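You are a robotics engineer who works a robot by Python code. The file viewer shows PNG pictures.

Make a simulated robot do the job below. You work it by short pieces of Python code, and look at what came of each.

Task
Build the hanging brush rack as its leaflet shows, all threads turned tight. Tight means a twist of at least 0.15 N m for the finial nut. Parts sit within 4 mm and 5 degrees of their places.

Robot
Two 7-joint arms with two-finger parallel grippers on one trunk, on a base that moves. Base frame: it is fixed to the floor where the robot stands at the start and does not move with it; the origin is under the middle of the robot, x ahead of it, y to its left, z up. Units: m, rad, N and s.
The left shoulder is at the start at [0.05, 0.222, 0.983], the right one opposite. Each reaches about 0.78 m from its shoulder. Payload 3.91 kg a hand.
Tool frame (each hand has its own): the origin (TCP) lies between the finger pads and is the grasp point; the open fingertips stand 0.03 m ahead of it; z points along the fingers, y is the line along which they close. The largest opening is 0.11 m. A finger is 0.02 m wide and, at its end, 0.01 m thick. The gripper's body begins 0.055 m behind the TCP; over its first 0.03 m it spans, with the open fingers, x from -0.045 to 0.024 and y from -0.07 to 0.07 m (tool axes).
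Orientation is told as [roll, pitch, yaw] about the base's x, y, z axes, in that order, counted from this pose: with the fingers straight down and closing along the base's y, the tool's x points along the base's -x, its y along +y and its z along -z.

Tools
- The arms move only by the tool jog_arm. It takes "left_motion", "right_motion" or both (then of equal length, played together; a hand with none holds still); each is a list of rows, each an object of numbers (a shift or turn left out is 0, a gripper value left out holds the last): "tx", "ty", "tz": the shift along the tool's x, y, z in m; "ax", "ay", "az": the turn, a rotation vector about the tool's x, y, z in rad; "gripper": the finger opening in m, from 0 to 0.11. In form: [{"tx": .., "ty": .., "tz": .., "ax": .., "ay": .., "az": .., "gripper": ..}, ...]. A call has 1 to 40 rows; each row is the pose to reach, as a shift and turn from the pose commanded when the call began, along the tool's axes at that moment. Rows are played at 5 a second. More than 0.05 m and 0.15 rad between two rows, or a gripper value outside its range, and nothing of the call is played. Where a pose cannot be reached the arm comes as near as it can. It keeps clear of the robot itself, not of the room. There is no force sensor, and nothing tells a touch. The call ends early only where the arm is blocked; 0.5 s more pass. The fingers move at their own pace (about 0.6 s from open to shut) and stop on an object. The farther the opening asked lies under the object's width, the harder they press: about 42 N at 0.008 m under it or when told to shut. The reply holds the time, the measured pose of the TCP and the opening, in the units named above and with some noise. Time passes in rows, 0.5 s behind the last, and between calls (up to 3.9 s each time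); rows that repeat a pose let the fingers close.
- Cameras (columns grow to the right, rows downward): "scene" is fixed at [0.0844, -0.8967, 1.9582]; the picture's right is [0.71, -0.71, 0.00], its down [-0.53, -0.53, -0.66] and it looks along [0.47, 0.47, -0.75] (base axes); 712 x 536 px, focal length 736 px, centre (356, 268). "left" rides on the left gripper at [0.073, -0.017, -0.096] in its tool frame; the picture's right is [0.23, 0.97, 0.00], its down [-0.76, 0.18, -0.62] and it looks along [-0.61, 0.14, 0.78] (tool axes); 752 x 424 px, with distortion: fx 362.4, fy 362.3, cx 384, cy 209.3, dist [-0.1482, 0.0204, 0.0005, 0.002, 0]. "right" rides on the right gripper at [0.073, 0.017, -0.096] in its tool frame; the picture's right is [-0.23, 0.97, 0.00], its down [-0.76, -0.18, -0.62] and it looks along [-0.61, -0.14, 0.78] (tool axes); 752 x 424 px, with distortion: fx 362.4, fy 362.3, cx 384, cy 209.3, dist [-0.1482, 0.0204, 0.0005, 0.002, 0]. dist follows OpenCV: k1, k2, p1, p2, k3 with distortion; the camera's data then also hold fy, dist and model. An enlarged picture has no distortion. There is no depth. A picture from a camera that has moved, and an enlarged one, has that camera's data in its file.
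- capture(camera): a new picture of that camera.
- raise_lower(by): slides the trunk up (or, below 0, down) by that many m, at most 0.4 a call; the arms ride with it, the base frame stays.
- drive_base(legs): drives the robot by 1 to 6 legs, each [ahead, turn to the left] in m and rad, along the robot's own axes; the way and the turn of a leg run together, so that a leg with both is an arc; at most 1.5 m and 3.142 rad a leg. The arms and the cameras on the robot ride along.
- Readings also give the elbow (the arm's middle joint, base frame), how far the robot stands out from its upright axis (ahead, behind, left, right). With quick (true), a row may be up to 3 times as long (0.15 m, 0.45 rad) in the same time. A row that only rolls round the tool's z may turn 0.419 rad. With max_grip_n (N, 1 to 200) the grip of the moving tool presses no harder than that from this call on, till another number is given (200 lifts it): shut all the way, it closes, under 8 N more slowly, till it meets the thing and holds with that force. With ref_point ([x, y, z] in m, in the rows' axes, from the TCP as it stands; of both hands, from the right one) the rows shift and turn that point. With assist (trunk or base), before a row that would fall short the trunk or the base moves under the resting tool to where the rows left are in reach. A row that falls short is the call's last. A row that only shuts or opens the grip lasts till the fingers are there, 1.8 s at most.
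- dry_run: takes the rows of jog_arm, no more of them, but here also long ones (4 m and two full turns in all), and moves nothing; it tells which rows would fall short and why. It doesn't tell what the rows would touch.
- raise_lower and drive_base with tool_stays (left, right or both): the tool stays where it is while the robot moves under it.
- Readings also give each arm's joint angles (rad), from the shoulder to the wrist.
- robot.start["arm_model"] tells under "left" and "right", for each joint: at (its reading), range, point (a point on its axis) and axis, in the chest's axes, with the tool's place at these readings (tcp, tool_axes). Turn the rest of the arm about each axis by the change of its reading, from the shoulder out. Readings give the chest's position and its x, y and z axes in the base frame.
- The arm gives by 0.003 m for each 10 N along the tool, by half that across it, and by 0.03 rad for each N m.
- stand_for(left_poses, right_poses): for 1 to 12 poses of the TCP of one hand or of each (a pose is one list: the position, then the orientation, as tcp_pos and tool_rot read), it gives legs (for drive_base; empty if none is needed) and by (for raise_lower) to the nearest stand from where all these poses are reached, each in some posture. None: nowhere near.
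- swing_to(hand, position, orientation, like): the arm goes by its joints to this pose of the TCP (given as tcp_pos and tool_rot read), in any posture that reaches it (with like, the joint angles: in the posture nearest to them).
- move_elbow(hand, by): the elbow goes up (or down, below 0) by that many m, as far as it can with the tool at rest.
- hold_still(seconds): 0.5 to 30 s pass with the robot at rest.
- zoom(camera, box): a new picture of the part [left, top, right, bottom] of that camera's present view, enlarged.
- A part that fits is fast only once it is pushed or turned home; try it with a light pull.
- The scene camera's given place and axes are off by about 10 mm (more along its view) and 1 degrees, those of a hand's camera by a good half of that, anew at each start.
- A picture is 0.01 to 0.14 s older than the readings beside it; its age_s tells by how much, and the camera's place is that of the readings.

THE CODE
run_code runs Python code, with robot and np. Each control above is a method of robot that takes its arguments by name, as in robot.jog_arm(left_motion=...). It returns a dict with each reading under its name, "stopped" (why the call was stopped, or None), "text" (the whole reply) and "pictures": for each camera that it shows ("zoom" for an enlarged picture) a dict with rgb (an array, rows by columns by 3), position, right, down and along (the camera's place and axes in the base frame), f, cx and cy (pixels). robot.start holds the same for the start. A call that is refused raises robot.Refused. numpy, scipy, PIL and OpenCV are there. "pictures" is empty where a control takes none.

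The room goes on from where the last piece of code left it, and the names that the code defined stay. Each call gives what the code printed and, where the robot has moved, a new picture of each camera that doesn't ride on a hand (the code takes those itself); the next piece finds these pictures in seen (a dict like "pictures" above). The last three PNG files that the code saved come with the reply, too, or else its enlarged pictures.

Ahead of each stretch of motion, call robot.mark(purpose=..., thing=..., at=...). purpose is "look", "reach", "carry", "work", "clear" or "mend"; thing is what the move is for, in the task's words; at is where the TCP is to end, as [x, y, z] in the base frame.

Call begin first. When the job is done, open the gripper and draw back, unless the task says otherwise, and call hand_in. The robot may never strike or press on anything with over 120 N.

Request:
begin()

```text
The code runs in /workdir/runs/start0.
clock: 0.0
left_tcp_pos: [0.4516, 0.1458, 1.0628]
left_tool_rot: [0.001, 0.0, 0.001]
left_width: 0.11
left_joint angles: [2.175, 0.485, -1.593, 1.304, -1.103, 1.95, -2.236]
left_elbow: [0.275, 0.3416, 1.1362]
right_tcp_pos: [0.2997, -0.1638, 1.0382]
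right_tool_rot: [0.0, -0.002, 0.0]
right_width: 0.1101
right_joint angles: [2.046, 0.764, -1.211, 1.984, -0.922, 2.011, -1.707]
right_elbow: [0.2487, -0.4152, 1.0949]
trunk travel left (down, up): [-0.225, 0.257]
robot x, y, heading: [-0.0044, 0.0, 0.001]
stands out: [0.5, 0.293, 0.407, 0.482]
chest position: [-0.0001, -0.0003, 0.982]
chest axes: [[1.0, 0.0, 0.0], [0.0, 1.0, 0.0], [0.0, 0.0, 1.0]]
at 0 s; pictures: scene
```

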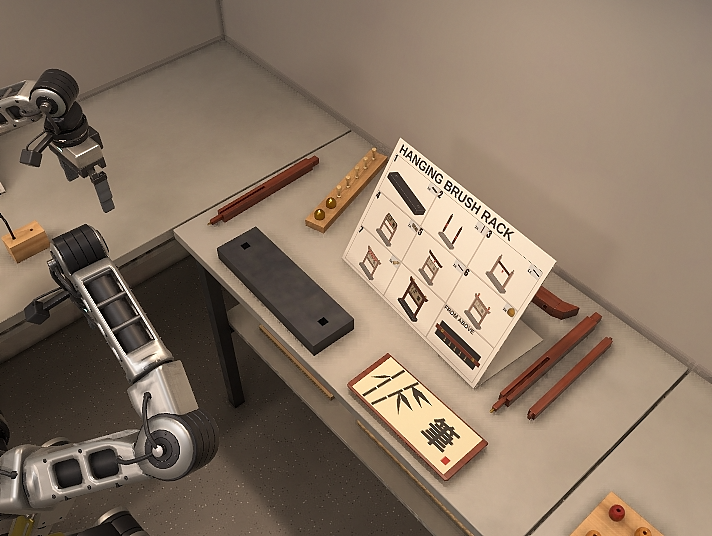

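```python
from PIL import Image
import cv2
print(robot.start.keys())
print({k:v for k,v in robot.start.items() if k not in('pictures','text')})
r=robot.zoom(camera="scene", box=[335,130,565,395])
z=r['pictures']['zoom']; print({k:v for k,v in z.items() if k!='rgb'}, z['rgb'].shape)
Image.fromarray(z['rgb']).save('leaf.png')
```

```text
dict_keys(['stopped', 'text', 'clock', 'left_tcp_pos', 'left_tool_rot', 'left_width', 'left_joint angles', 'left_elbow', 'right_tcp_pos', 'right_tool_rot', 'right_width', 'right_joint angles', 'right_elbow', 'trunk travel left (down, up)', 'robot x, y, heading', 'stands out', 'chest position', 'chest axes', 'pictures', 'arm_model'])
{'stopped': None, 'clock': 0.0, 'left_tcp_pos': [0.4516, 0.1458, 1.0628], 'left_tool_rot': [0.001, 0.0, 0.001], 'left_width': 0.11, 'left_joint angles': [2.175, 0.485, -1.593, 1.304, -1.103, 1.95, -2.236], 'left_elbow': [0.275, 0.3416, 1.1362], 'right_tcp_pos': [0.2997, -0.1638, 1.0382], 'right_tool_rot': [0.0, -0.002, 0.0], 'right_width': 0.1101, 'right_joint angles': [2.046, 0.764, -1.211, 1.984, -0.922, 2.011, -1.707], 'right_elbow': [0.2487, -0.4152, 1.0949], 'trunk travel left (down, up)': [-0.225, 0.257], 'robot x, y, heading': [-0.0044, 0.0, 0.001], 'stands out': [0.5, 0.293, 0.407, 0.482], 'chest position': [-0.0001, -0.0003, 0.982], 'chest axes': [[1.0, 0.0, 0.0], [0.0, 1.0, 0.0], [0.0, 0.0, 1.0]], 'arm_model': {'left': {'at': [2.17398, 0.4852, -1.59296, 1.30359, -1.10305, 1.94901, -2.23646], 'range': [[-1.15192, 2.96706], [-0.40143, 2.56563], [-2.56563, 2.56563], [0.03491, 2.51327], [-2.86234, 2.86234], [-2.00713, 2.00713], [-3.00197, 3.00197]], 'point': [[0.05, 0.1578, 0.0], [0.05, 0.2222, 0.0], [0.115, 0.2639, 0.0448], [0.2747, 0.3433, 0.1543], [0.3397, 0.2897, 0.1967], [0.4522, 0.1468, 0.2692], [0.4523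, 0.1468, 0.2142]], 'axis': [[0.0, -1.0, 0.0], [-0.5673, 0.0, 0.8235], [-0.7285, -0.4664, -0.5018], [0.5586, 0.0197, -0.8292], [-0.5748, 0.7299, -0.37], [0.7856, 0.6188, 0.0001], [-0.0006, 0.0005, 1.0]], 'slides': [False, False, False, False, False, False, False], 'tcp': [0.4523, 0.1467, 0.0792], 'tool_axes': [[-1.0, -0.0015, -0.0006], [-0.0015, 1.0, -0.0005], [0.0006, -0.0005, -1.0]]}, 'right': {'at': [2.04622, 0.76498, -1.21073, 1.98479, -0.92171, 2.00992, -1.70623], 'range': [[-1.15192, 2.96706], [-0.40143, 2.56563], [-2.56563, 2.56563], [0.03491, 2.51327], [-2.86234, 2.86234], [-2.00713, 2.00713], [-3.00197, 3.00197]], 'point': [[0.05, -0.1578, 0.0], [0.05, -0.2222, 0.0], [0.1073, -0.2841, 0.0295], [0.2492, -0.4148, 0.1105], [0.2755, -0.3395, 0.1606], [0.2994, -0.1638, 0.244], [0.2994, -0.1638, 0.189]], 'axis': [[0.0, -1.0, 0.0], [0.4578, 0.0, -0.8891], [0.6413, -0.6926, 0.3302], [-0.6453, -0.2541, 0.7204], [0.122, 0.8967, 0.4255], [-0.9908, 0.1351, -0.0008], [0.0008, 0.0003, -1.0]], 'slides': [False, False, False, False, False, False, False], 'tcp': [0.2995, -0.1638, 0.054], 'tool_axes': [[-1.0, 0.0, -0.0008], [0.0, 1.0, 0.0003], [0.0008, 0.0003, -1.0]]}}}
{'position': array([ 0.0844, -0.8967,  1.9582]), 'right': array([ 0.706 , -0.7082,  0.    ]), 'down': array([-0.5318, -0.5301, -0.6604]), 'along': array([ 0.4677,  0.4662, -0.7509]), 'f': 1489.3, 'cx': 165.9, 'cy': 279.1, 'age_s': 0.087} (536, 712, 3)
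at 0 s; pictures: leaf.png
```

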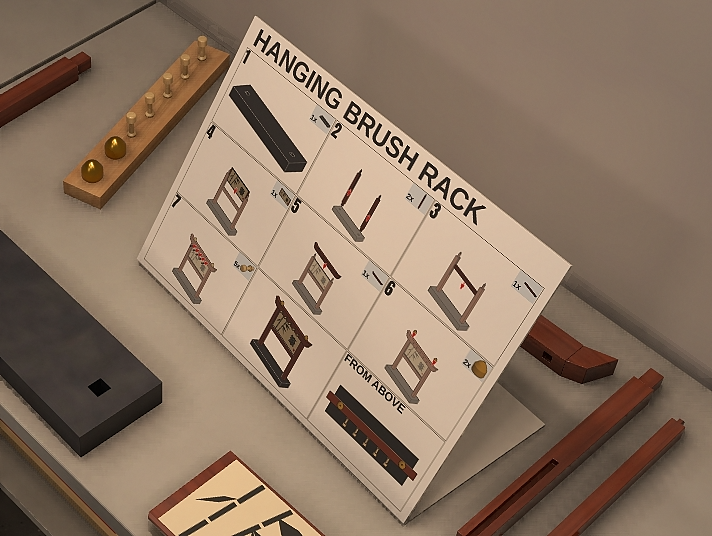

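```python
S0=robot.start['pictures']['scene']
print({k:v for k,v in S0.items() if k!='rgb'})
def zoom(cam,box):
    return robot.zoom(camera=cam,box=box)['pictures']['zoom']
# mosaic of 6x zooms
def mosaic(cam,x0,y0,x1,y1,k=6,rep=1):
    base=robot.capture(camera=cam)['pictures'][cam]
    H,W=base['rgb'].shape[:2]
    w,h=W/k,H/k
    out=np.zeros((int((y1-y0)*k),int((x1-x0)*k),3),np.float32); cnt=np.zeros(out.shape[:2],np.float32)
    xs=np.linspace(x0,x1-w,max(1,int(np.ceil((x1-x0)/w*1.02)))) ; ys=np.linspace(y0,y1-h,max(1,int(np.ceil((y1-y0)/h*1.02))))
    for x in xs:
        for y in ys:
          for _ in range(rep):
            z=zoom(cam,[x,y,x+w,y+h])
            s=z['f']/base['f']
            # zoom px -> base px: (u-cx)/f*fb+cxb
            a=k/s
            M=np.array([[a,0,(base['cx']-z['cx']/s-x0)*k],[0,a,(base['cy']-z['cy']/s-y0)*k]])
            out+=cv2.warpAffine(z['rgb'].astype(np.float32),M,out.shape[1::-1],flags=cv2.INTER_LINEAR)
            cnt+=cv2.warpAffine(np.ones(z['rgb'].shape[:2],np.float32),M,out.shape[1::-1],flags=cv2.INTER_LINEAR)
    return (out/np.maximum(cnt,1e-3)[...,None]).clip(0,255).astype(np.uint8)
z=zoom('scene',[380,150,499,239]); print({k:v for k,v in z.items() if k!='rgb'})
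m=mosaic('scene',330,125,570,400)
src=np.float32([[401,138],[557,262],[475,388],[343,259]]); src=(src-[330,125])*6
Wd,Hd=1500,1300
Hm=cv2.getPerspectiveTransform(np.float32(src),np.float32([[0,0],[Wd,0],[Wd,Hd],[0,Hd]]))
rect=cv2.warpPerspective(m,Hm,(Wd,Hd),flags=cv2.INTER_CUBIC)
Image.fromarray(rect).save('rect.png');Image.fromarray(m).save('mos.png')
```

```text
{'position': array([ 0.0844, -0.8967,  1.9582]), 'right': array([ 0.706 , -0.7082,  0.    ]), 'down': array([-0.5318, -0.5301, -0.6604]), 'along': array([ 0.4677,  0.4662, -0.7509]), 'f': 736.3, 'cx': 356.0, 'cy': 268.0, 'age_s': 0.087}
{'position': array([ 0.0844, -0.8967,  1.9582]), 'right': array([ 0.706 , -0.7082,  0.    ]), 'down': array([-0.5318, -0.5301, -0.6604]), 'along': array([ 0.4677,  0.4662, -0.7509]), 'f': 4405.6, 'cx': -143.6, 'cy': 707.8, 'age_s': 0.087}
at 0 s; pictures: rect.png, mos.png
```

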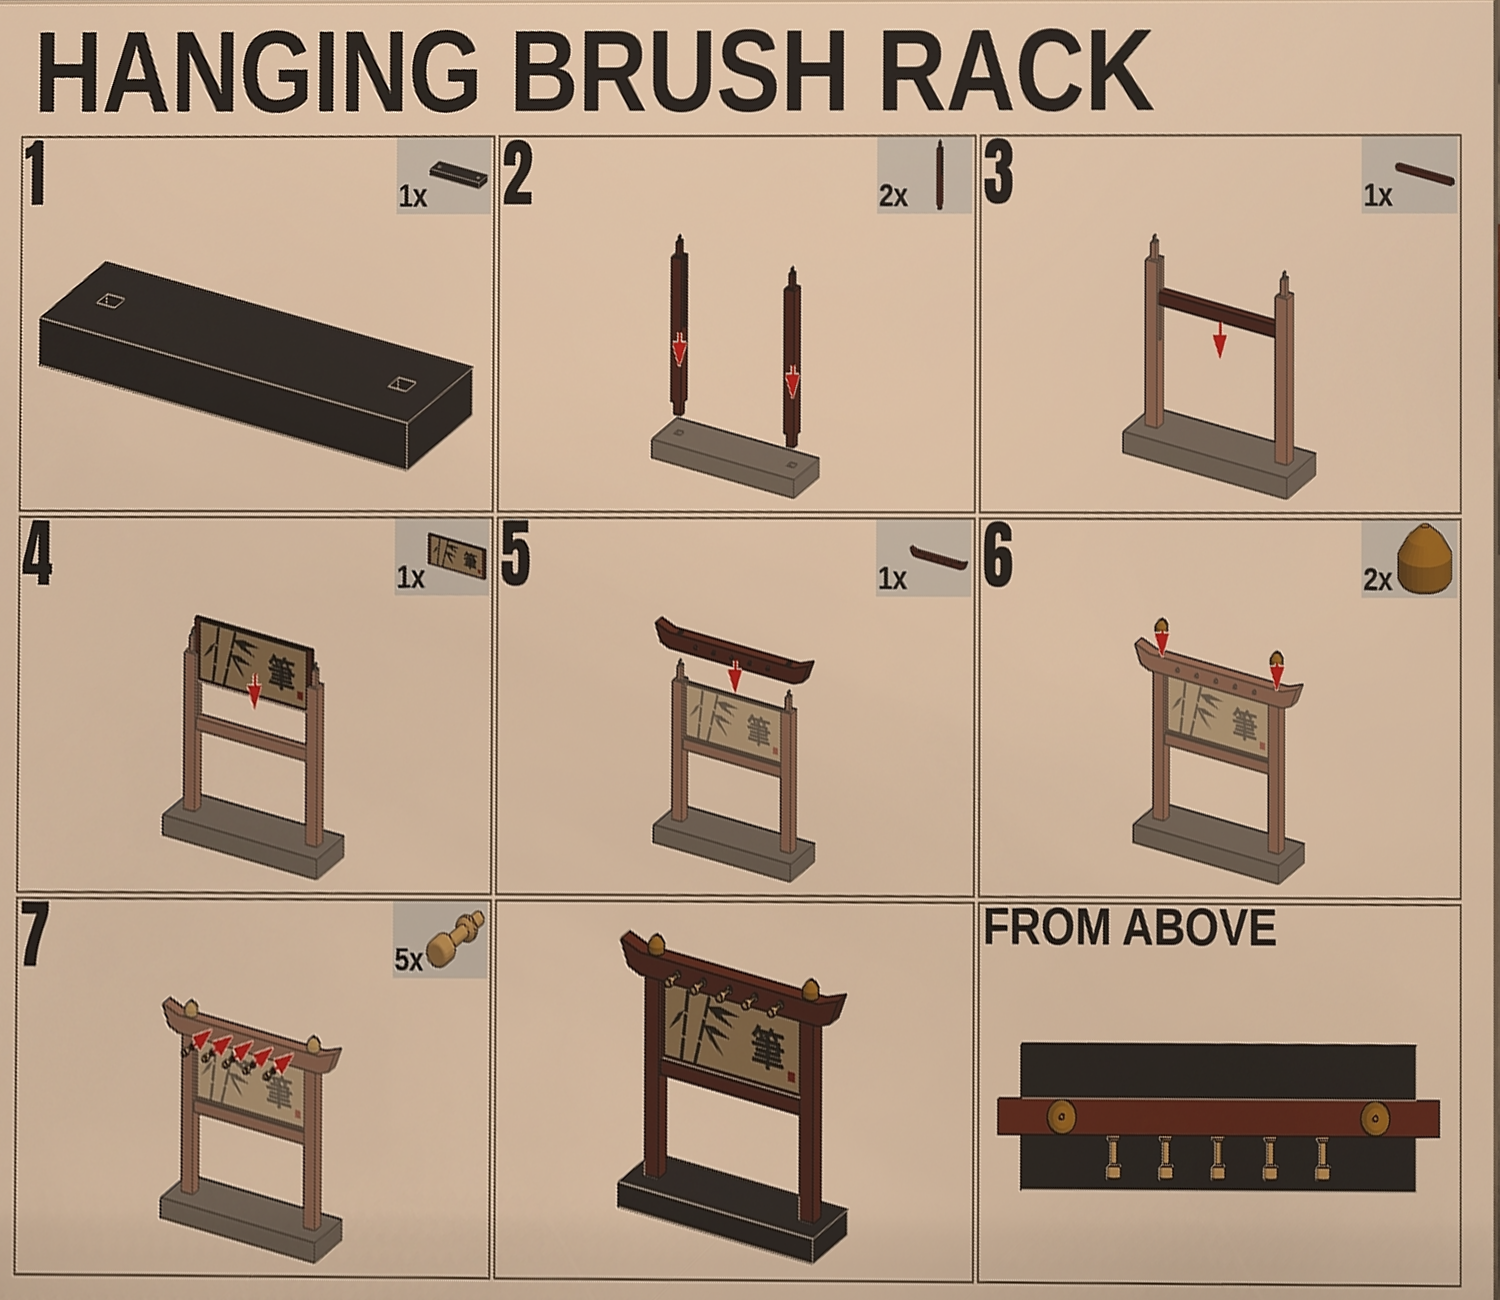

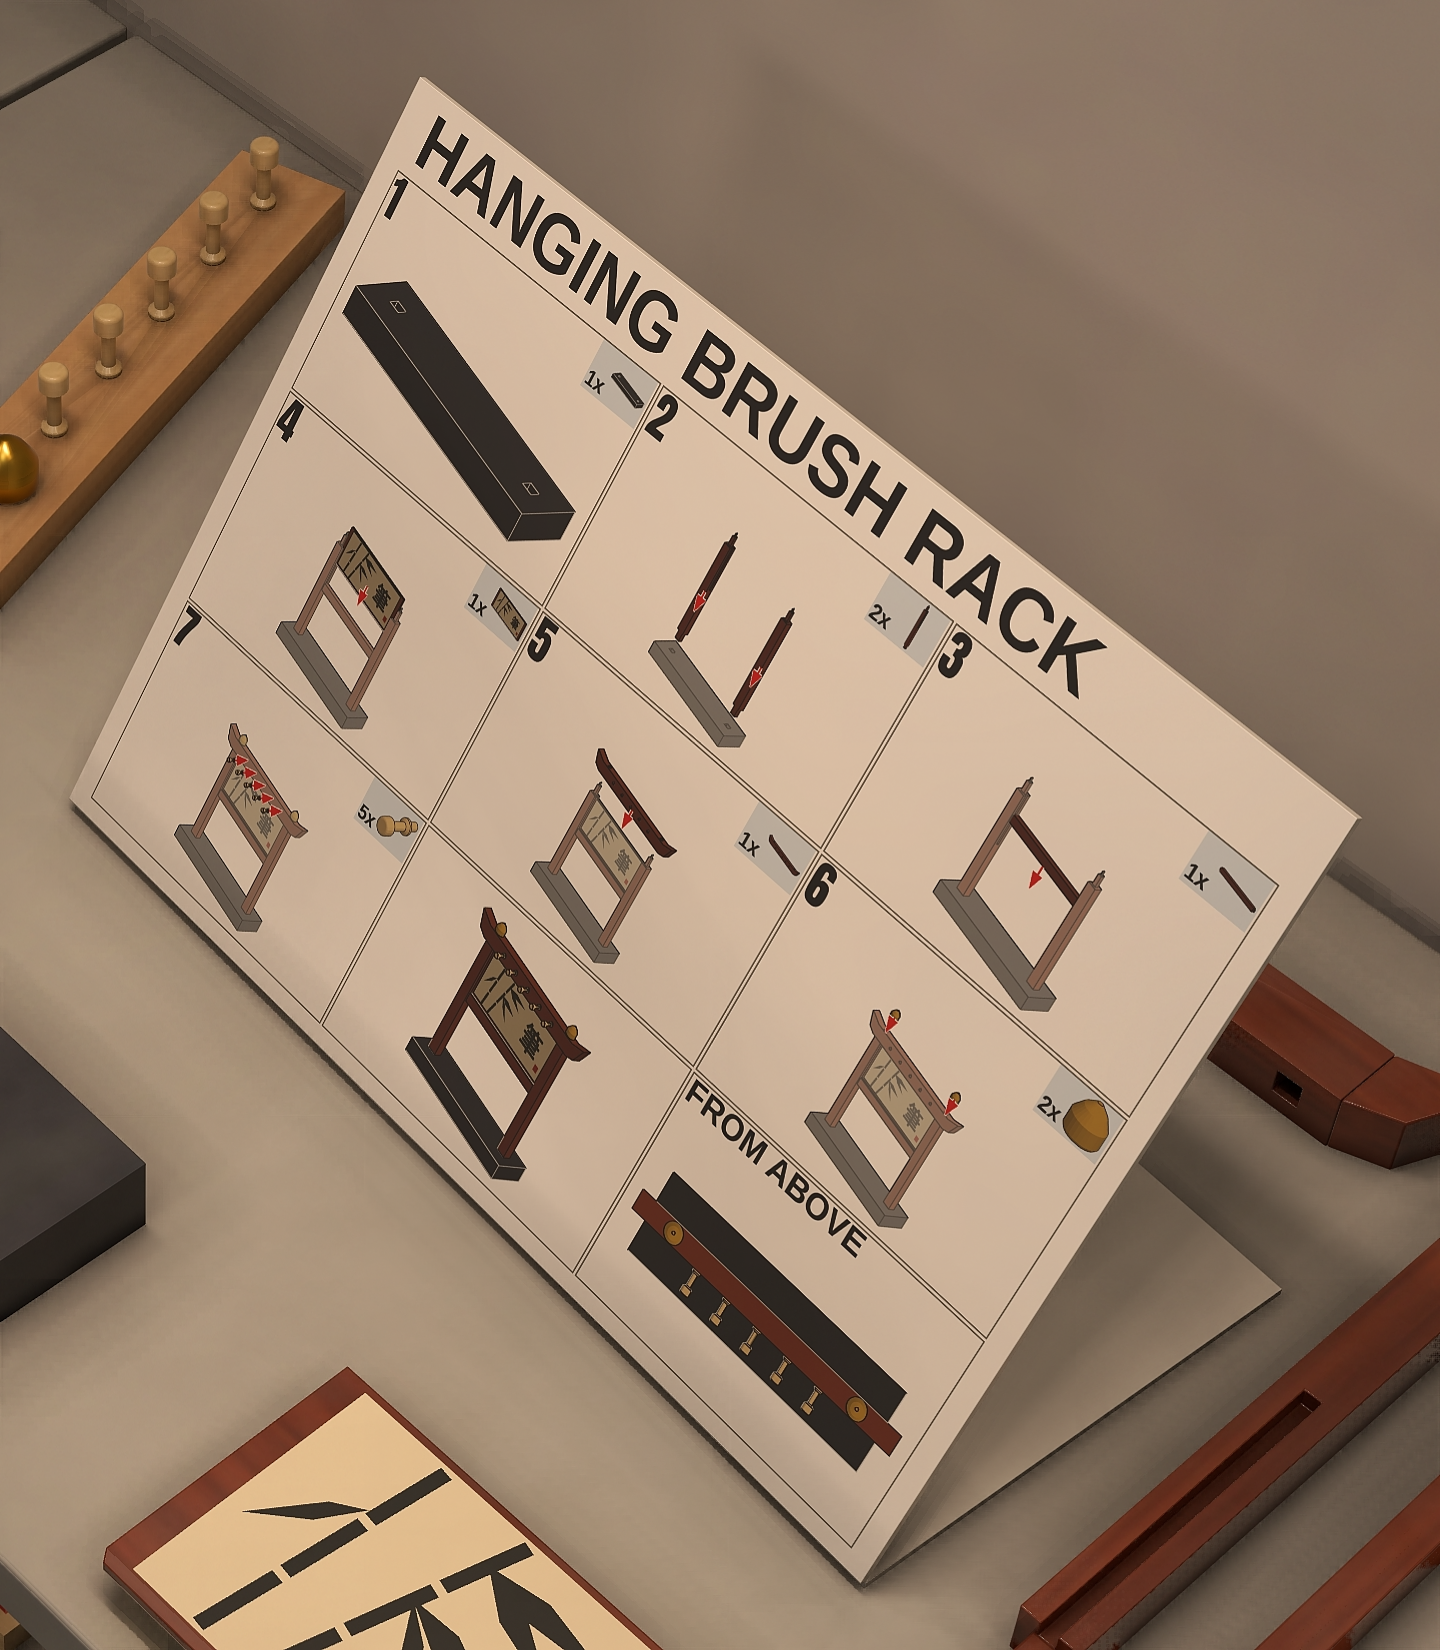

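```python
mA=mosaic('scene',195,135,400,365); Image.fromarray(mA).save('mA.png')
mB=mosaic('scene',335,270,625,495); Image.fromarray(mB).save('mB.png')
L0=robot.capture(camera='left')['pictures']['left'];R0=robot.capture(camera='right')['pictures']['right']
Image.fromarray(np.vstack([L0['rgb'],R0['rgb']])).save('hands.png')
print({k:v for k,v in L0.items() if k!='rgb'});print({k:v for k,v in R0.items() if k!='rgb'})
```

```text
{'position': array([0.3813, 0.1306, 1.1581]), 'right': array([-2.274e-01,  9.738e-01,  3.000e-04]), 'down': array([0.7615, 0.1777, 0.6233]), 'along': array([ 0.607 ,  0.1419, -0.782 ]), 'f': 362.4, 'cx': 384.0, 'cy': 209.3, 'fy': 362.3, 'dist': array([-0.1482,  0.0204,  0.0005,  0.002 ,  0.    ]), 'model': 'radial', 'age_s': 0.088}
{'position': array([ 0.2258, -0.1481,  1.1332]), 'right': array([2.280e-01, 9.736e-01, 7.000e-04]), 'down': array([ 0.7602, -0.1784,  0.6248]), 'along': array([ 0.6085, -0.1419, -0.7808]), 'f': 362.4, 'cx': 384.0, 'cy': 209.3, 'fy': 362.3, 'dist': array([-0.1482,  0.0204,  0.0005,  0.002 ,  0.    ]), 'model': 'radial', 'age_s': 0.083}
at 0 s; pictures: mA.png, mB.png, hands.png
```

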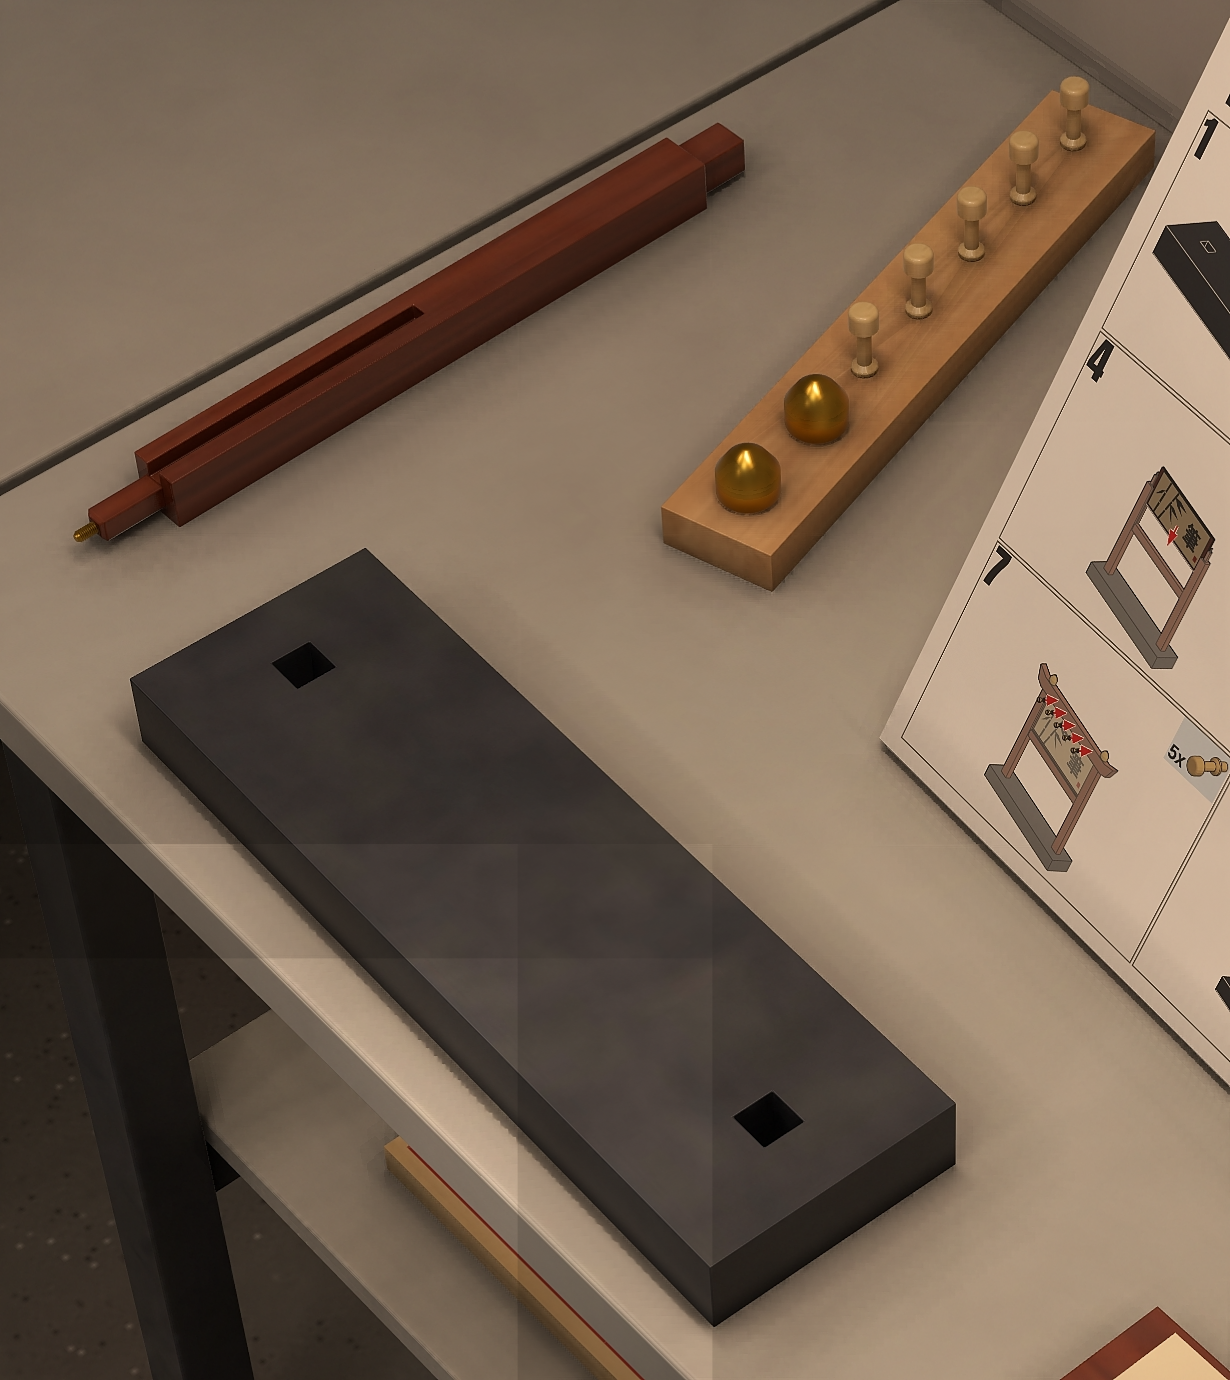

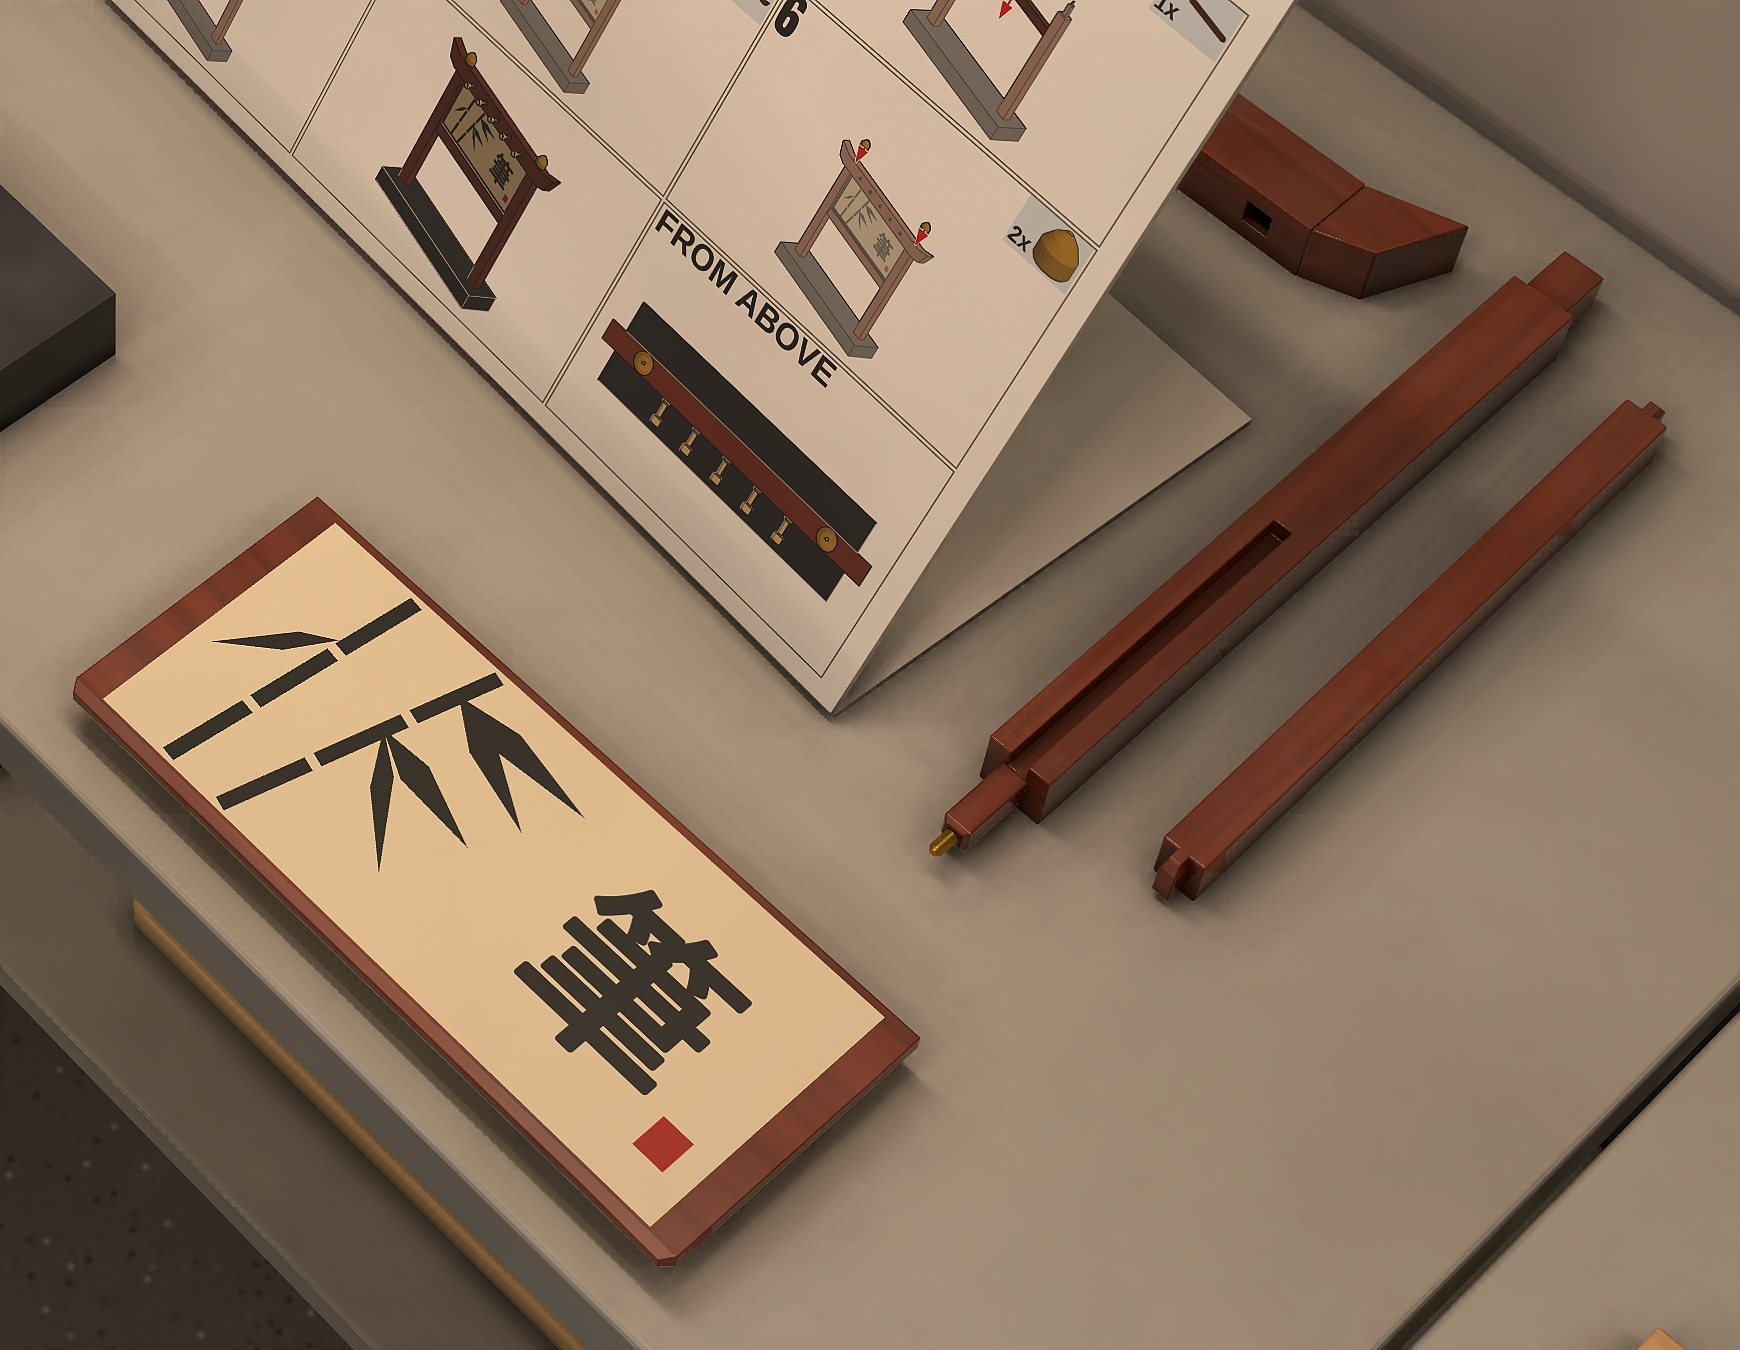

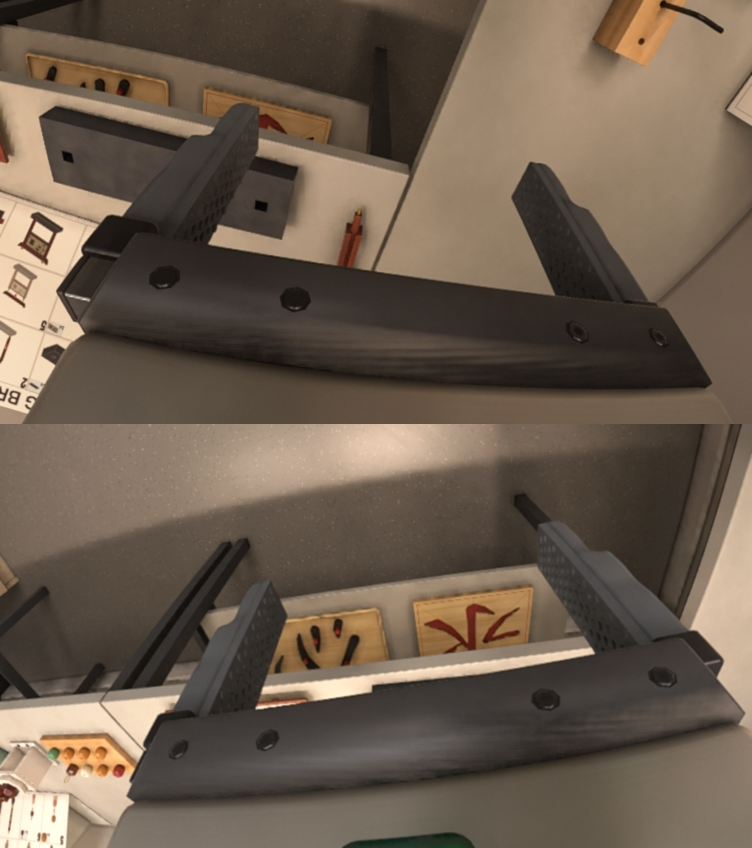

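```python
from scipy.spatial.transform import Rotation as Rot
from scipy.optimize import least_squares
np.set_printoptions(precision=4,suppress=True,linewidth=160)
def save(img,name): Image.fromarray(img['rgb'] if isinstance(img,dict) else img).save(name)
def ray(p,u,v):
    if 'dist' in p and p['dist'] is not None and np.any(np.abs(p['dist'])>0):
        K=np.array([[p['f'],0,p['cx']],[0,p.get('fy',p['f']),p['cy']],[0,0,1]])
        x,y=cv2.undistortPointsIter(np.array([[[u,v]]],float),K,np.array(p['dist']),None,None,(3,100,1e-9))[0,0]
    else: x,y=(u-p['cx'])/p['f'],(v-p['cy'])/p['f']
    d=p['right']*x+p['down']*y+p['along']; return np.array(p['position']),d/np.linalg.norm(d)
def onz(p,u,v,z):
    o,d=ray(p,u,v); return o+d*(z-o[2])/d[2]
def tri(*rs):
    A=np.zeros((3,3));b=np.zeros(3)
    for o,d in rs:
        M=np.eye(3)-np.outer(d,d);A+=M;b+=M@o
    x=np.linalg.solve(A,b)
    return x,[round(float(np.linalg.norm(np.cross(x-o,d))),4) for o,d in rs]
zl1=zoom('left',[20,80,220,193]);zl2=zoom('left',[200,150,420,274])
save(zl1,'a.png');save(zl2,'b.png')
for z in(zl1,zl2):print({k:v for k,v in z.items() if k!='rgb'})
sA=lambda u,v:(195+u/6,135+v/6); sB=lambda u,v:(335+u/6,270+v/6)
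print(tri(ray(S0,*sA(304,665)),ray(L0,261,205)))
print(tri(ray(S0,*sA(768,1119)),ray(L0,68,157)))
```

```text
{'position': array([0.3813, 0.1306, 1.1581]), 'right': array([-0.2274,  0.9738,  0.0003]), 'down': array([0.7615, 0.1777, 0.6233]), 'along': array([ 0.607 ,  0.1419, -0.782 ]), 'f': 935.6, 'cx': 1190.7, 'cy': 443.5, 'age_s': 0.088}
{'position': array([0.3813, 0.1306, 1.1581]), 'right': array([-0.2274,  0.9738,  0.0003]), 'down': array([0.7615, 0.1777, 0.6233]), 'along': array([ 0.607 ,  0.1419, -0.782 ]), 'f': 1170.9, 'cx': 629.9, 'cy': 201.0, 'age_s': 0.088}
(array([0.6877, 0.04  , 0.7966]), [0.0026, 0.0026])
(array([ 0.667 , -0.2262,  0.7953]), [0.0037, 0.0037])
at 0 s; pictures: a.png, b.png
```

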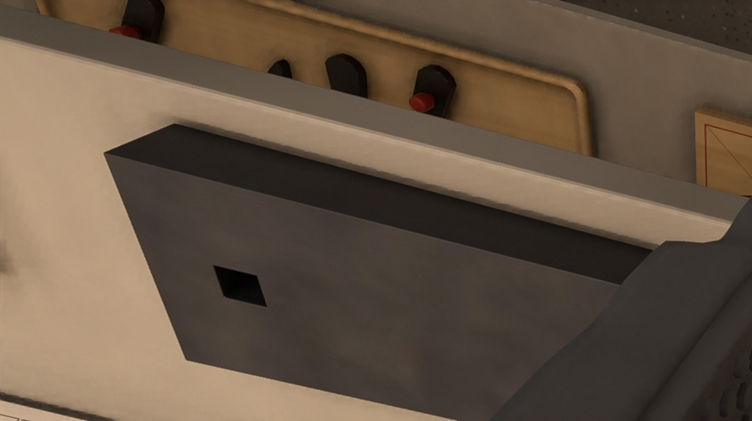

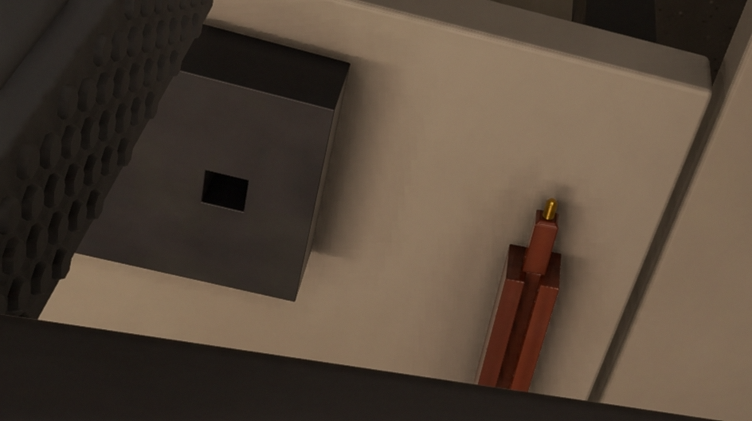

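```python
for nm,a,(zz,b) in [('FRtop',(714,1265),(zl1,(104,153))),('FRbot',(714,1326),(zl1,(174,124))),('BRtop',(955,1104),(zl1,(186,359))),('FLtop',(131,679),(zl2,(335,110))),('FLbot',(143,742),(zl2,(350,63))),('BLtop',(366,548),(zl2,(295,300))),('stud',(76,538),(zl2,(553,200)))]:
    print(nm,tri(ray(S0,*sA(*a)),ray(zz,*b)))
zt=0.765
def P(s,u,v,h): return onz(S0,*s(u,v),zt+h)
print('postL body top corners',P(sA,136,453,.026),P(sA,173,484,.026),P(sA,668,138,.026),P(sA,705,165,.026),'bottom',P(sA,181,526,0),P(sA,707,207,0))
print('postL tenon',P(sA,718,123,.022),P(sA,744,141,.022),'groove end',P(sA,419,309,.026),'stud tip',P(sA,76,538,.013), 'top tenon',P(sA,89,511,.019),P(sA,102,522,.019))
print('postR',P(sB,991,738,.026),P(sB,1047,784,.026),P(sB,1517,277,.026),P(sB,1571,317,.026),'bottom',P(sB,1038,824,0),'tenon',P(sB,1566,252,.022),P(sB,1603,279,.022),'stud',P(sB,933,853,.013))
print('rail',P(sB,1164,837,.02),P(sB,1203,868,.02),P(sB,1629,400,.02),P(sB,1667,428,.02),'bot',P(sB,1194,901,0),'tongue',P(sB,1160,873,.02),P(sB,1172,883,.02),P(sB,1652,403,.02),P(sB,1664,412,.02))
print('panel',[P(sB,*q,.015) for q in [(318,497),(920,1038),(672,1258),(76,680)]])
print('beam',[P(sB,*q,.03) for q in [(1238,94),(1364,187),(1468,227),(1376,254),(1312,232)]],P(sB,1360,298,0),P(sB,1298,274,0))
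print('holder',[P(sA,*q,.02) for q in [(662,508),(772,556),(1155,130),(1053,91)]],P(sA,772,590,0))
print('nuts',[P(sA,*q,.02) for q in [(748,492),(817,424)]],'pegs',[P(sA,*q,.02) for q in [(865,369),(918,310),(971,252),(1023,197),(1073,142)]])
print('leaflet bottom',onz(S0,343,260,zt),onz(S0,474,389,zt),onz(S0,543.5,340,zt))
print('table', onz(S0,174,229,zt),onz(S0,351,131,zt),onz(S0,690,370,zt),onz(S0,526,536,zt),onz(S0,480,536,zt))
```

```text
FRtop (array([ 0.6139, -0.2569,  0.7949]), [0.0031, 0.0031])
FRbot (array([ 0.613 , -0.2566,  0.7623]), [0.0039, 0.0039])
BRtop (array([ 0.7147, -0.2656,  0.7956]), [0.0037, 0.0037])
FLtop (array([0.6405, 0.0791, 0.7965]), [0.0035, 0.0035])
FLbot (array([0.6402, 0.0786, 0.7638]), [0.0039, 0.0039])
BLtop (array([0.7416, 0.0698, 0.7972]), [0.003, 0.003])
stud (array([0.6794, 0.1673, 0.7775]), [0.0033, 0.0033])
postL body top corners [0.7129 0.1726 0.791 ] [0.7124 0.1495 0.791 ] [0.9783 0.1648 0.791 ] [0.9776 0.1419 0.791 ] bottom [0.7144 0.1528 0.765 ] [0.9803 0.1454 0.765 ]
postL tenon [1.0021 0.1609 0.787 ] [1.0019 0.1452 0.787 ] groove end [0.8406 0.1582 0.791 ] stud tip [0.6757 0.1642 0.778 ] top tenon [0.6849 0.1668 0.784 ] [0.6848 0.1587 0.784 ]
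postR [ 0.7818 -0.5754  0.791 ] [ 0.7809 -0.5974  0.791 ] [ 1.0474 -0.5902  0.791 ] [ 1.0458 -0.6121  0.791 ] bottom [ 0.783  -0.5974  0.765 ] tenon [ 1.0714 -0.5949  0.787 ] [ 1.0703 -0.6099  0.787 ] stud [ 0.7448 -0.5842  0.778 ]
rail [ 0.7946 -0.6322  0.785 ] [ 0.7942 -0.6468  0.785 ] [ 1.035  -0.6428  0.785 ] [ 1.034  -0.6577  0.785 ] bot [ 0.795  -0.6474  0.765 ] tongue [ 0.7837 -0.6387  0.785 ] [ 0.7834 -0.6432  0.785 ] [ 1.0392 -0.6488  0.785 ] [ 1.0388 -0.6535  0.785 ]
panel [array([ 0.7071, -0.3634,  0.78  ]), array([ 0.692 , -0.6204,  0.78  ]), array([ 0.588 , -0.6133,  0.78  ]), array([ 0.6035, -0.3572,  0.78  ])]
beam [array([ 1.0442, -0.4792,  0.795 ]), array([ 1.0404, -0.5333,  0.795 ]), array([ 1.0506, -0.5678,  0.795 ]), array([ 1.0192, -0.5526,  0.795 ]), array([ 1.0119, -0.5321,  0.795 ])] [ 1.0237 -0.5507  0.765 ] [ 1.0174 -0.5299  0.765 ]
holder [array([0.8372, 0.0148, 0.785 ]), array([ 0.849 , -0.0327,  0.785 ]), array([1.1265, 0.0333, 0.785 ]), array([1.1149, 0.0799, 0.785 ])] [ 0.8498 -0.031   0.765 ]
nuts [array([ 0.8659, -0.0018,  0.785 ]), array([0.9097, 0.0064, 0.785 ])] pegs [array([0.944 , 0.0153, 0.785 ]), array([0.9821, 0.0247, 0.785 ]), array([1.0209, 0.034 , 0.785 ]), array([1.059 , 0.0424, 0.785 ]), array([1.0975, 0.0517, 0.785 ])]
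leaflet bottom [ 0.824  -0.1194  0.765 ] [ 0.7695 -0.528   0.765 ] [ 0.9557 -0.5543  0.765 ]
table [0.62   0.2189 0.765 ] [1.1519 0.1856 0.765 ] [ 1.0962 -0.7954  0.765 ] [ 0.6106 -0.7646  0.765 ] [ 0.5575 -0.7113  0.765 ]
at 0 s; pictures: none, as the robot has not moved
```

```python
import os
print(os.cpu_count())
print([m for m in dir(robot) if not m.startswith('_')])
for nm,kw in [('farpeg down',dict(left_poses=[[1.097,0.052,0.83,0,0,0]])),
 ('farpeg 45',dict(left_poses=[[1.08,0.052,0.825,0,-0.78,0]])),
 ('nearpeg',dict(left_poses=[[0.944,0.015,0.83,0,0,0]])),
 ('nut',dict(left_poses=[[0.866,0.0,0.82,0,0,0],[0.91,0.006,0.82,0,0,0]])),
 ('beam',dict(right_poses=[[1.035,-0.37,0.80,0,0,1.57]])),
 ('rail',dict(right_poses=[[0.915,-0.645,0.80,0,0,0]])),
 ('postR',dict(right_poses=[[0.88,-0.59,0.80,0,0,0]])),
 ('postL',dict(left_poses=[[0.80,0.16,0.80,0,0,0]])),
 ]:
    try:
        r=robot.stand_for(**kw); print(nm,r['text'])
    except Exception as e: print(nm,'ERR',e)
z=zoom('scene',[0,340,260,536]);save(z,'a.png')
z=zoom('scene',[0,50,200,250]);save(z,'b.png')
z=zoom('scene',[0,200,200,350]);save(z,'c.png')
print('left table',onz(S0,0,322,0.763),onz(S0,170,229,0.763),onz(S0,222,38,0.763), 'woodblock',onz(S0,48,247,0.763),onz(S0,15,263,0.763))
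```

```text
2
['Refused', 'start']
farpeg down legs: None
by: None
farpeg 45 legs: [[0.3, 0.0], [0.0, -1.047]]
by: 0.0
nearpeg legs: [[0.3, 0.0], [0.0, -1.047]]
by: 0.0
nut legs: [[0.0, -0.244], [0.3092, 0.0], [0.0, -0.279]]
by: 0.0
beam legs: [[0.0, -0.785], [0.4243, 0.0], [0.0, 1.833]]
by: 0.0
rail legs: [[0.0, -0.895], [0.4802, 0.0], [0.0, 1.419]]
by: 0.0
postR legs: [[0.0, -0.644], [0.375, 0.0], [0.0, 1.168]]
by: 0.0
postL legs: [[0.3, 0.0]]
by: 0.0
left table [0.215  0.2542 0.763 ] [0.6145 0.2271 0.763 ] [1.1934 0.7727 0.763 ] woodblock [0.3906 0.3728 0.763 ] [0.3155 0.3808 0.763 ]
at 0 s; pictures: scene, a.png, b.png, c.png
```

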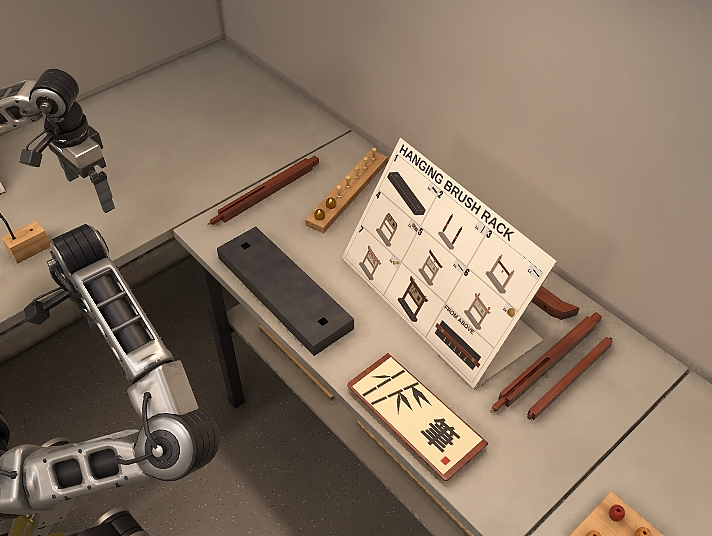

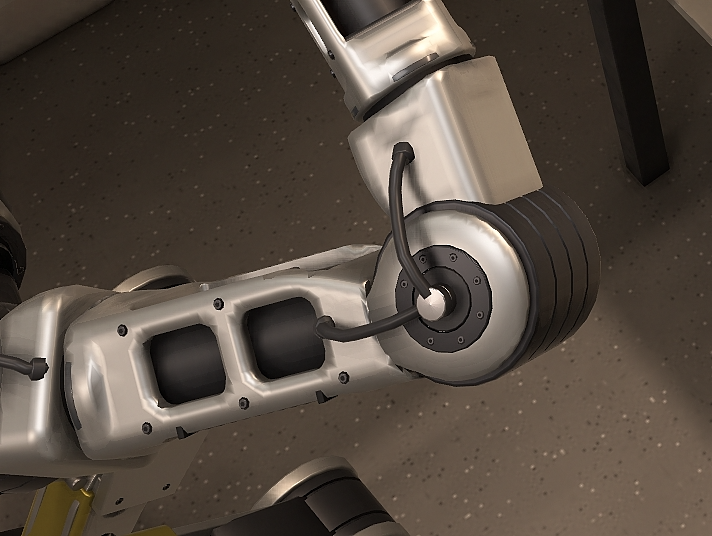

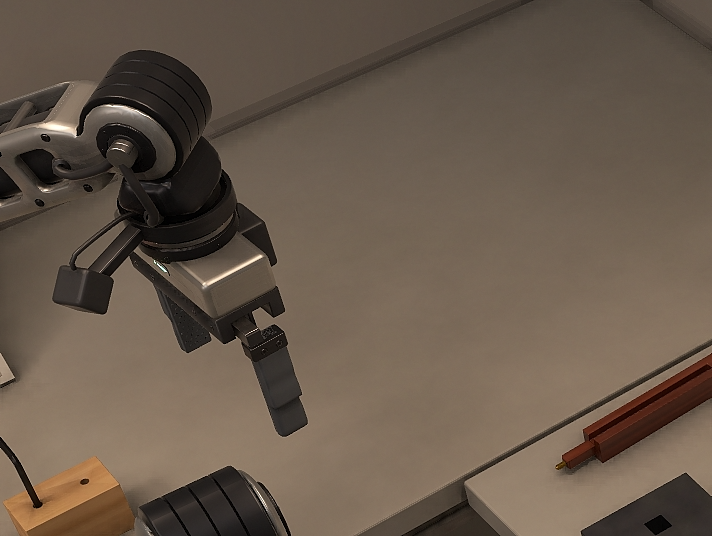

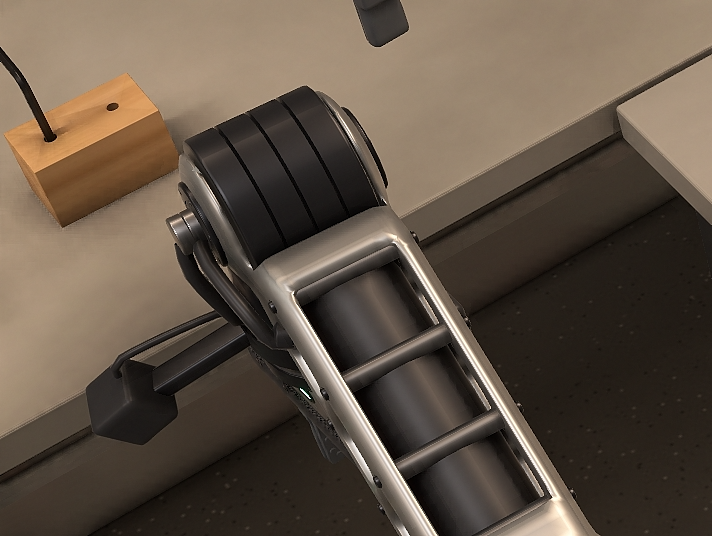

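```python
AM=robot.start['arm_model']
def T_(R=np.eye(3),p=(0,0,0)):
    T=np.eye(4);T[:3,:3]=R;T[:3,3]=p;return T
def rv(v): return cv2.Rodrigues(np.array(v,float))[0]
def logR(R): return Rot.from_matrix(R).as_rotvec()
def ortho(R):
    U,_,V=np.linalg.svd(R);return U@V
RD=np.diag([-1.,1,-1])
def rpy2R(r): return Rot.from_euler('xyz',r).as_matrix()@RD
def R2rpy(R): return Rot.from_matrix(R@RD.T).as_euler('xyz')
class Arm:
    def __init__(s,h):
        m=AM[h];s.h=h;s.at=np.array(m['at']);s.rng=np.array(m['range']);s.pt=np.array(m['point']);s.ax=np.array(m['axis']);s.ax/=np.linalg.norm(s.ax,axis=1)[:,None]
        s.T0=T_(ortho(np.array(m['tool_axes']).T),m['tcp'])
    def fk(s,q,full=False):
        R=np.eye(3);p=np.zeros(3);P=[];A=[]
        for i in range(7):
            P.append(R@s.pt[i]+p);A.append(R@s.ax[i])
            Ri=rv(s.ax[i]*(q[i]-s.at[i]));p=R@(s.pt[i]-Ri@s.pt[i])+p;R=R@Ri
        T=T_(R,p)@s.T0
        return (T,np.array(P),np.array(A)) if full else T
    def jac(s,q):
        T,P,A=s.fk(q,True);return T,np.vstack([np.cross(A,T[:3,3]-P).T,A.T]),P
    def ik(s,Tt,q0,it=60,marg=0.03,pull=None):
        q=np.array(q0,float)
        for k in range(it):
            T,J,P=s.jac(q);e=np.r_[Tt[:3,3]-T[:3,3],logR(Tt[:3,:3]@T[:3,:3].T)]
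            W=np.array([1,1,1,.2,.2,.2]);Jw=J*W[:,None];ew=e*W
            if np.linalg.norm(ew)<1e-4:break
            free=np.ones(7,bool)
            for _ in range(3):
                Jf=Jw*free;dq=Jf.T@np.linalg.solve(Jf@Jf.T+1e-4*np.eye(6),ew)
                bad=((q<=s.rng[:,0]+marg+1e-6)&(dq<0))|((q>=s.rng[:,1]-marg-1e-6)&(dq>0))
                if not (bad&free).any():break
                free&=~bad
            n=np.abs(dq).max()
            if n>0.4:dq*=0.4/n
            q=np.clip(q+dq,s.rng[:,0]+marg,s.rng[:,1]-marg)
        return q,np.linalg.norm(ew)
ARM={h:Arm(h) for h in('left','right')}
for h in ARM:
    T,P,A=ARM[h].fk(np.zeros(7),True);print(h);print(P);print(A);print(T)
    T,P,A=ARM[h].fk(robot.start[h+'_joint angles'],True);print(T[:3,3]+robot.start['chest position'],robot.start[h+'_tcp_pos'])
r=robot.dry_run(left_motion=[dict(tx=-0.3,tz=0.2)]);print(r)
```

```text
left
[[ 0.05    0.1578  0.    ]
 [ 0.05    0.2222  0.    ]
 [ 0.05    0.2223 -0.0893]
 [ 0.0701  0.2223 -0.2976]
 [ 0.0501  0.2222 -0.3898]
 [ 0.05    0.2223 -0.5856]
 [ 0.05    0.2222 -0.6406]]
[[ 0.     -1.      0.    ]
 [ 1.      0.      0.    ]
 [-0.     -0.      1.    ]
 [-0.0001 -1.     -0.    ]
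 [-0.0001 -0.0001  1.    ]
 [-0.0001 -1.     -0.0001]
 [-0.0001 -0.      1.    ]]
[[-1.      0.0001  0.0001  0.05  ]
 [ 0.0001  1.      0.      0.2222]
 [-0.0001  0.     -1.     -0.7756]
 [ 0.      0.      0.      1.    ]]
[0.4519 0.1464 1.0615] [0.4516, 0.1458, 1.0628]
right
[[ 0.05   -0.1578  0.    ]
 [ 0.05   -0.2222  0.    ]
 [ 0.05   -0.2222 -0.0894]
 [ 0.0701 -0.2222 -0.2976]
 [ 0.0501 -0.2222 -0.3897]
 [ 0.0501 -0.2222 -0.5856]
 [ 0.0501 -0.2223 -0.6406]]
[[ 0.     -1.      0.    ]
 [-1.      0.     -0.0001]
 [ 0.0001 -0.0001 -1.    ]
 [ 0.0001 -1.      0.0001]
 [ 0.0001 -0.     -1.    ]
 [ 0.0001 -1.      0.0001]
 [ 0.0001 -0.0001 -1.    ]]
[[-1.     -0.0001  0.0001  0.0501]
 [-0.0001  1.     -0.0001 -0.2223]
 [-0.0001 -0.0001 -1.     -0.7756]
 [ 0.      0.      0.      1.    ]]
[ 0.2995 -0.1641  1.036 ] [0.2997, -0.1638, 1.0382]
{'stopped': None, 'text': 'left hand would fall short: row 1 (row 1: the arm is stretched; short by 0.175 m and 0.0 rad; no clear posture reaches the last pose from here; it does with the base 0.2 m ahead and 0.0 to the left; with assist the robot looks for a place from which the rows are in reach)', 'left hand would fall short': 'row 1 (row 1: the arm is stretched; short by 0.175 m and 0.0 rad; no clear posture reaches the last pose from here; it does with the base 0.2 m ahead and 0.0 to the left; with assist the robot looks for a place from which the rows are in reach)', 'pictures': {}}
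at 0 s; pictures: scene
```

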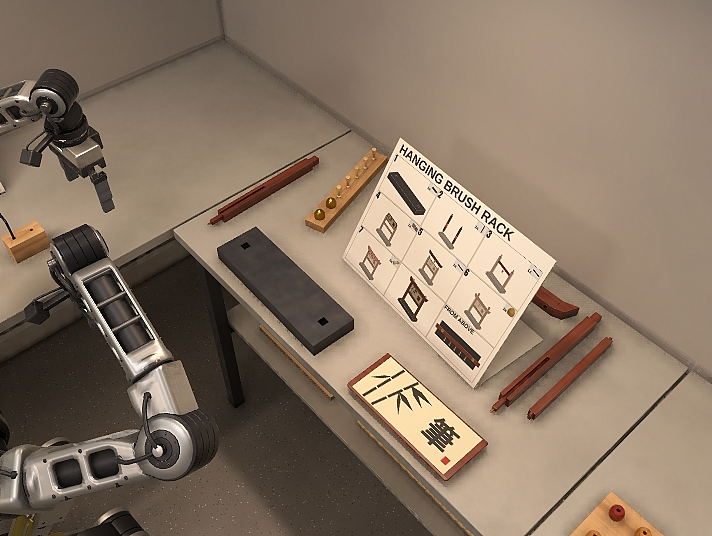

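```python
def endpose(legs,st=(0,0,0)):
    x,y,h=st
    for a,t in legs:
        if abs(t)<1e-6: x+=a*np.cos(h);y+=a*np.sin(h)
        else: x+=a/t*(np.sin(h+t)-np.sin(h));y+=-a/t*(np.cos(h+t)-np.cos(h));h+=t
    return np.array([x,y,h])
import time
t=time.time()
for x in (0.85,0.9,0.95,1.0,1.05):
    r=robot.stand_for(left_poses=[[x,-0.03,0.83,0,0,0]],right_poses=[[x,-0.47,0.83,0,0,0]])
    print('both',x,None if r['legs'] is None else endpose(r['legs']),r['by'])
for x in (1.0,1.03,1.06,1.09,1.12,1.15):
    r=robot.stand_for(left_poses=[[x,-0.1,0.83,0,0,0]])
    print('left',x,None if r['legs'] is None else endpose(r['legs']),r['by'])
print(time.time()-t)
```

```text
both 0.85 [ 0.2999 -0.2251  0.    ] 0.0
both 0.9 [ 0.2999 -0.2251  0.    ] 0.0
both 0.95 None None
both 1.0 None None
both 1.05 None None
left 1.0 [ 0.2999 -0.1501 -1.047 ] 0.0
left 1.03 [ 0.2999 -0.1501 -1.047 ] 0.0
left 1.06 [ 0.2999 -0.1501 -1.047 ] 0.0
left 1.09 None None
left 1.12 None None
left 1.15 None None
2.3485894203186035
at 0 s; pictures: scene
```

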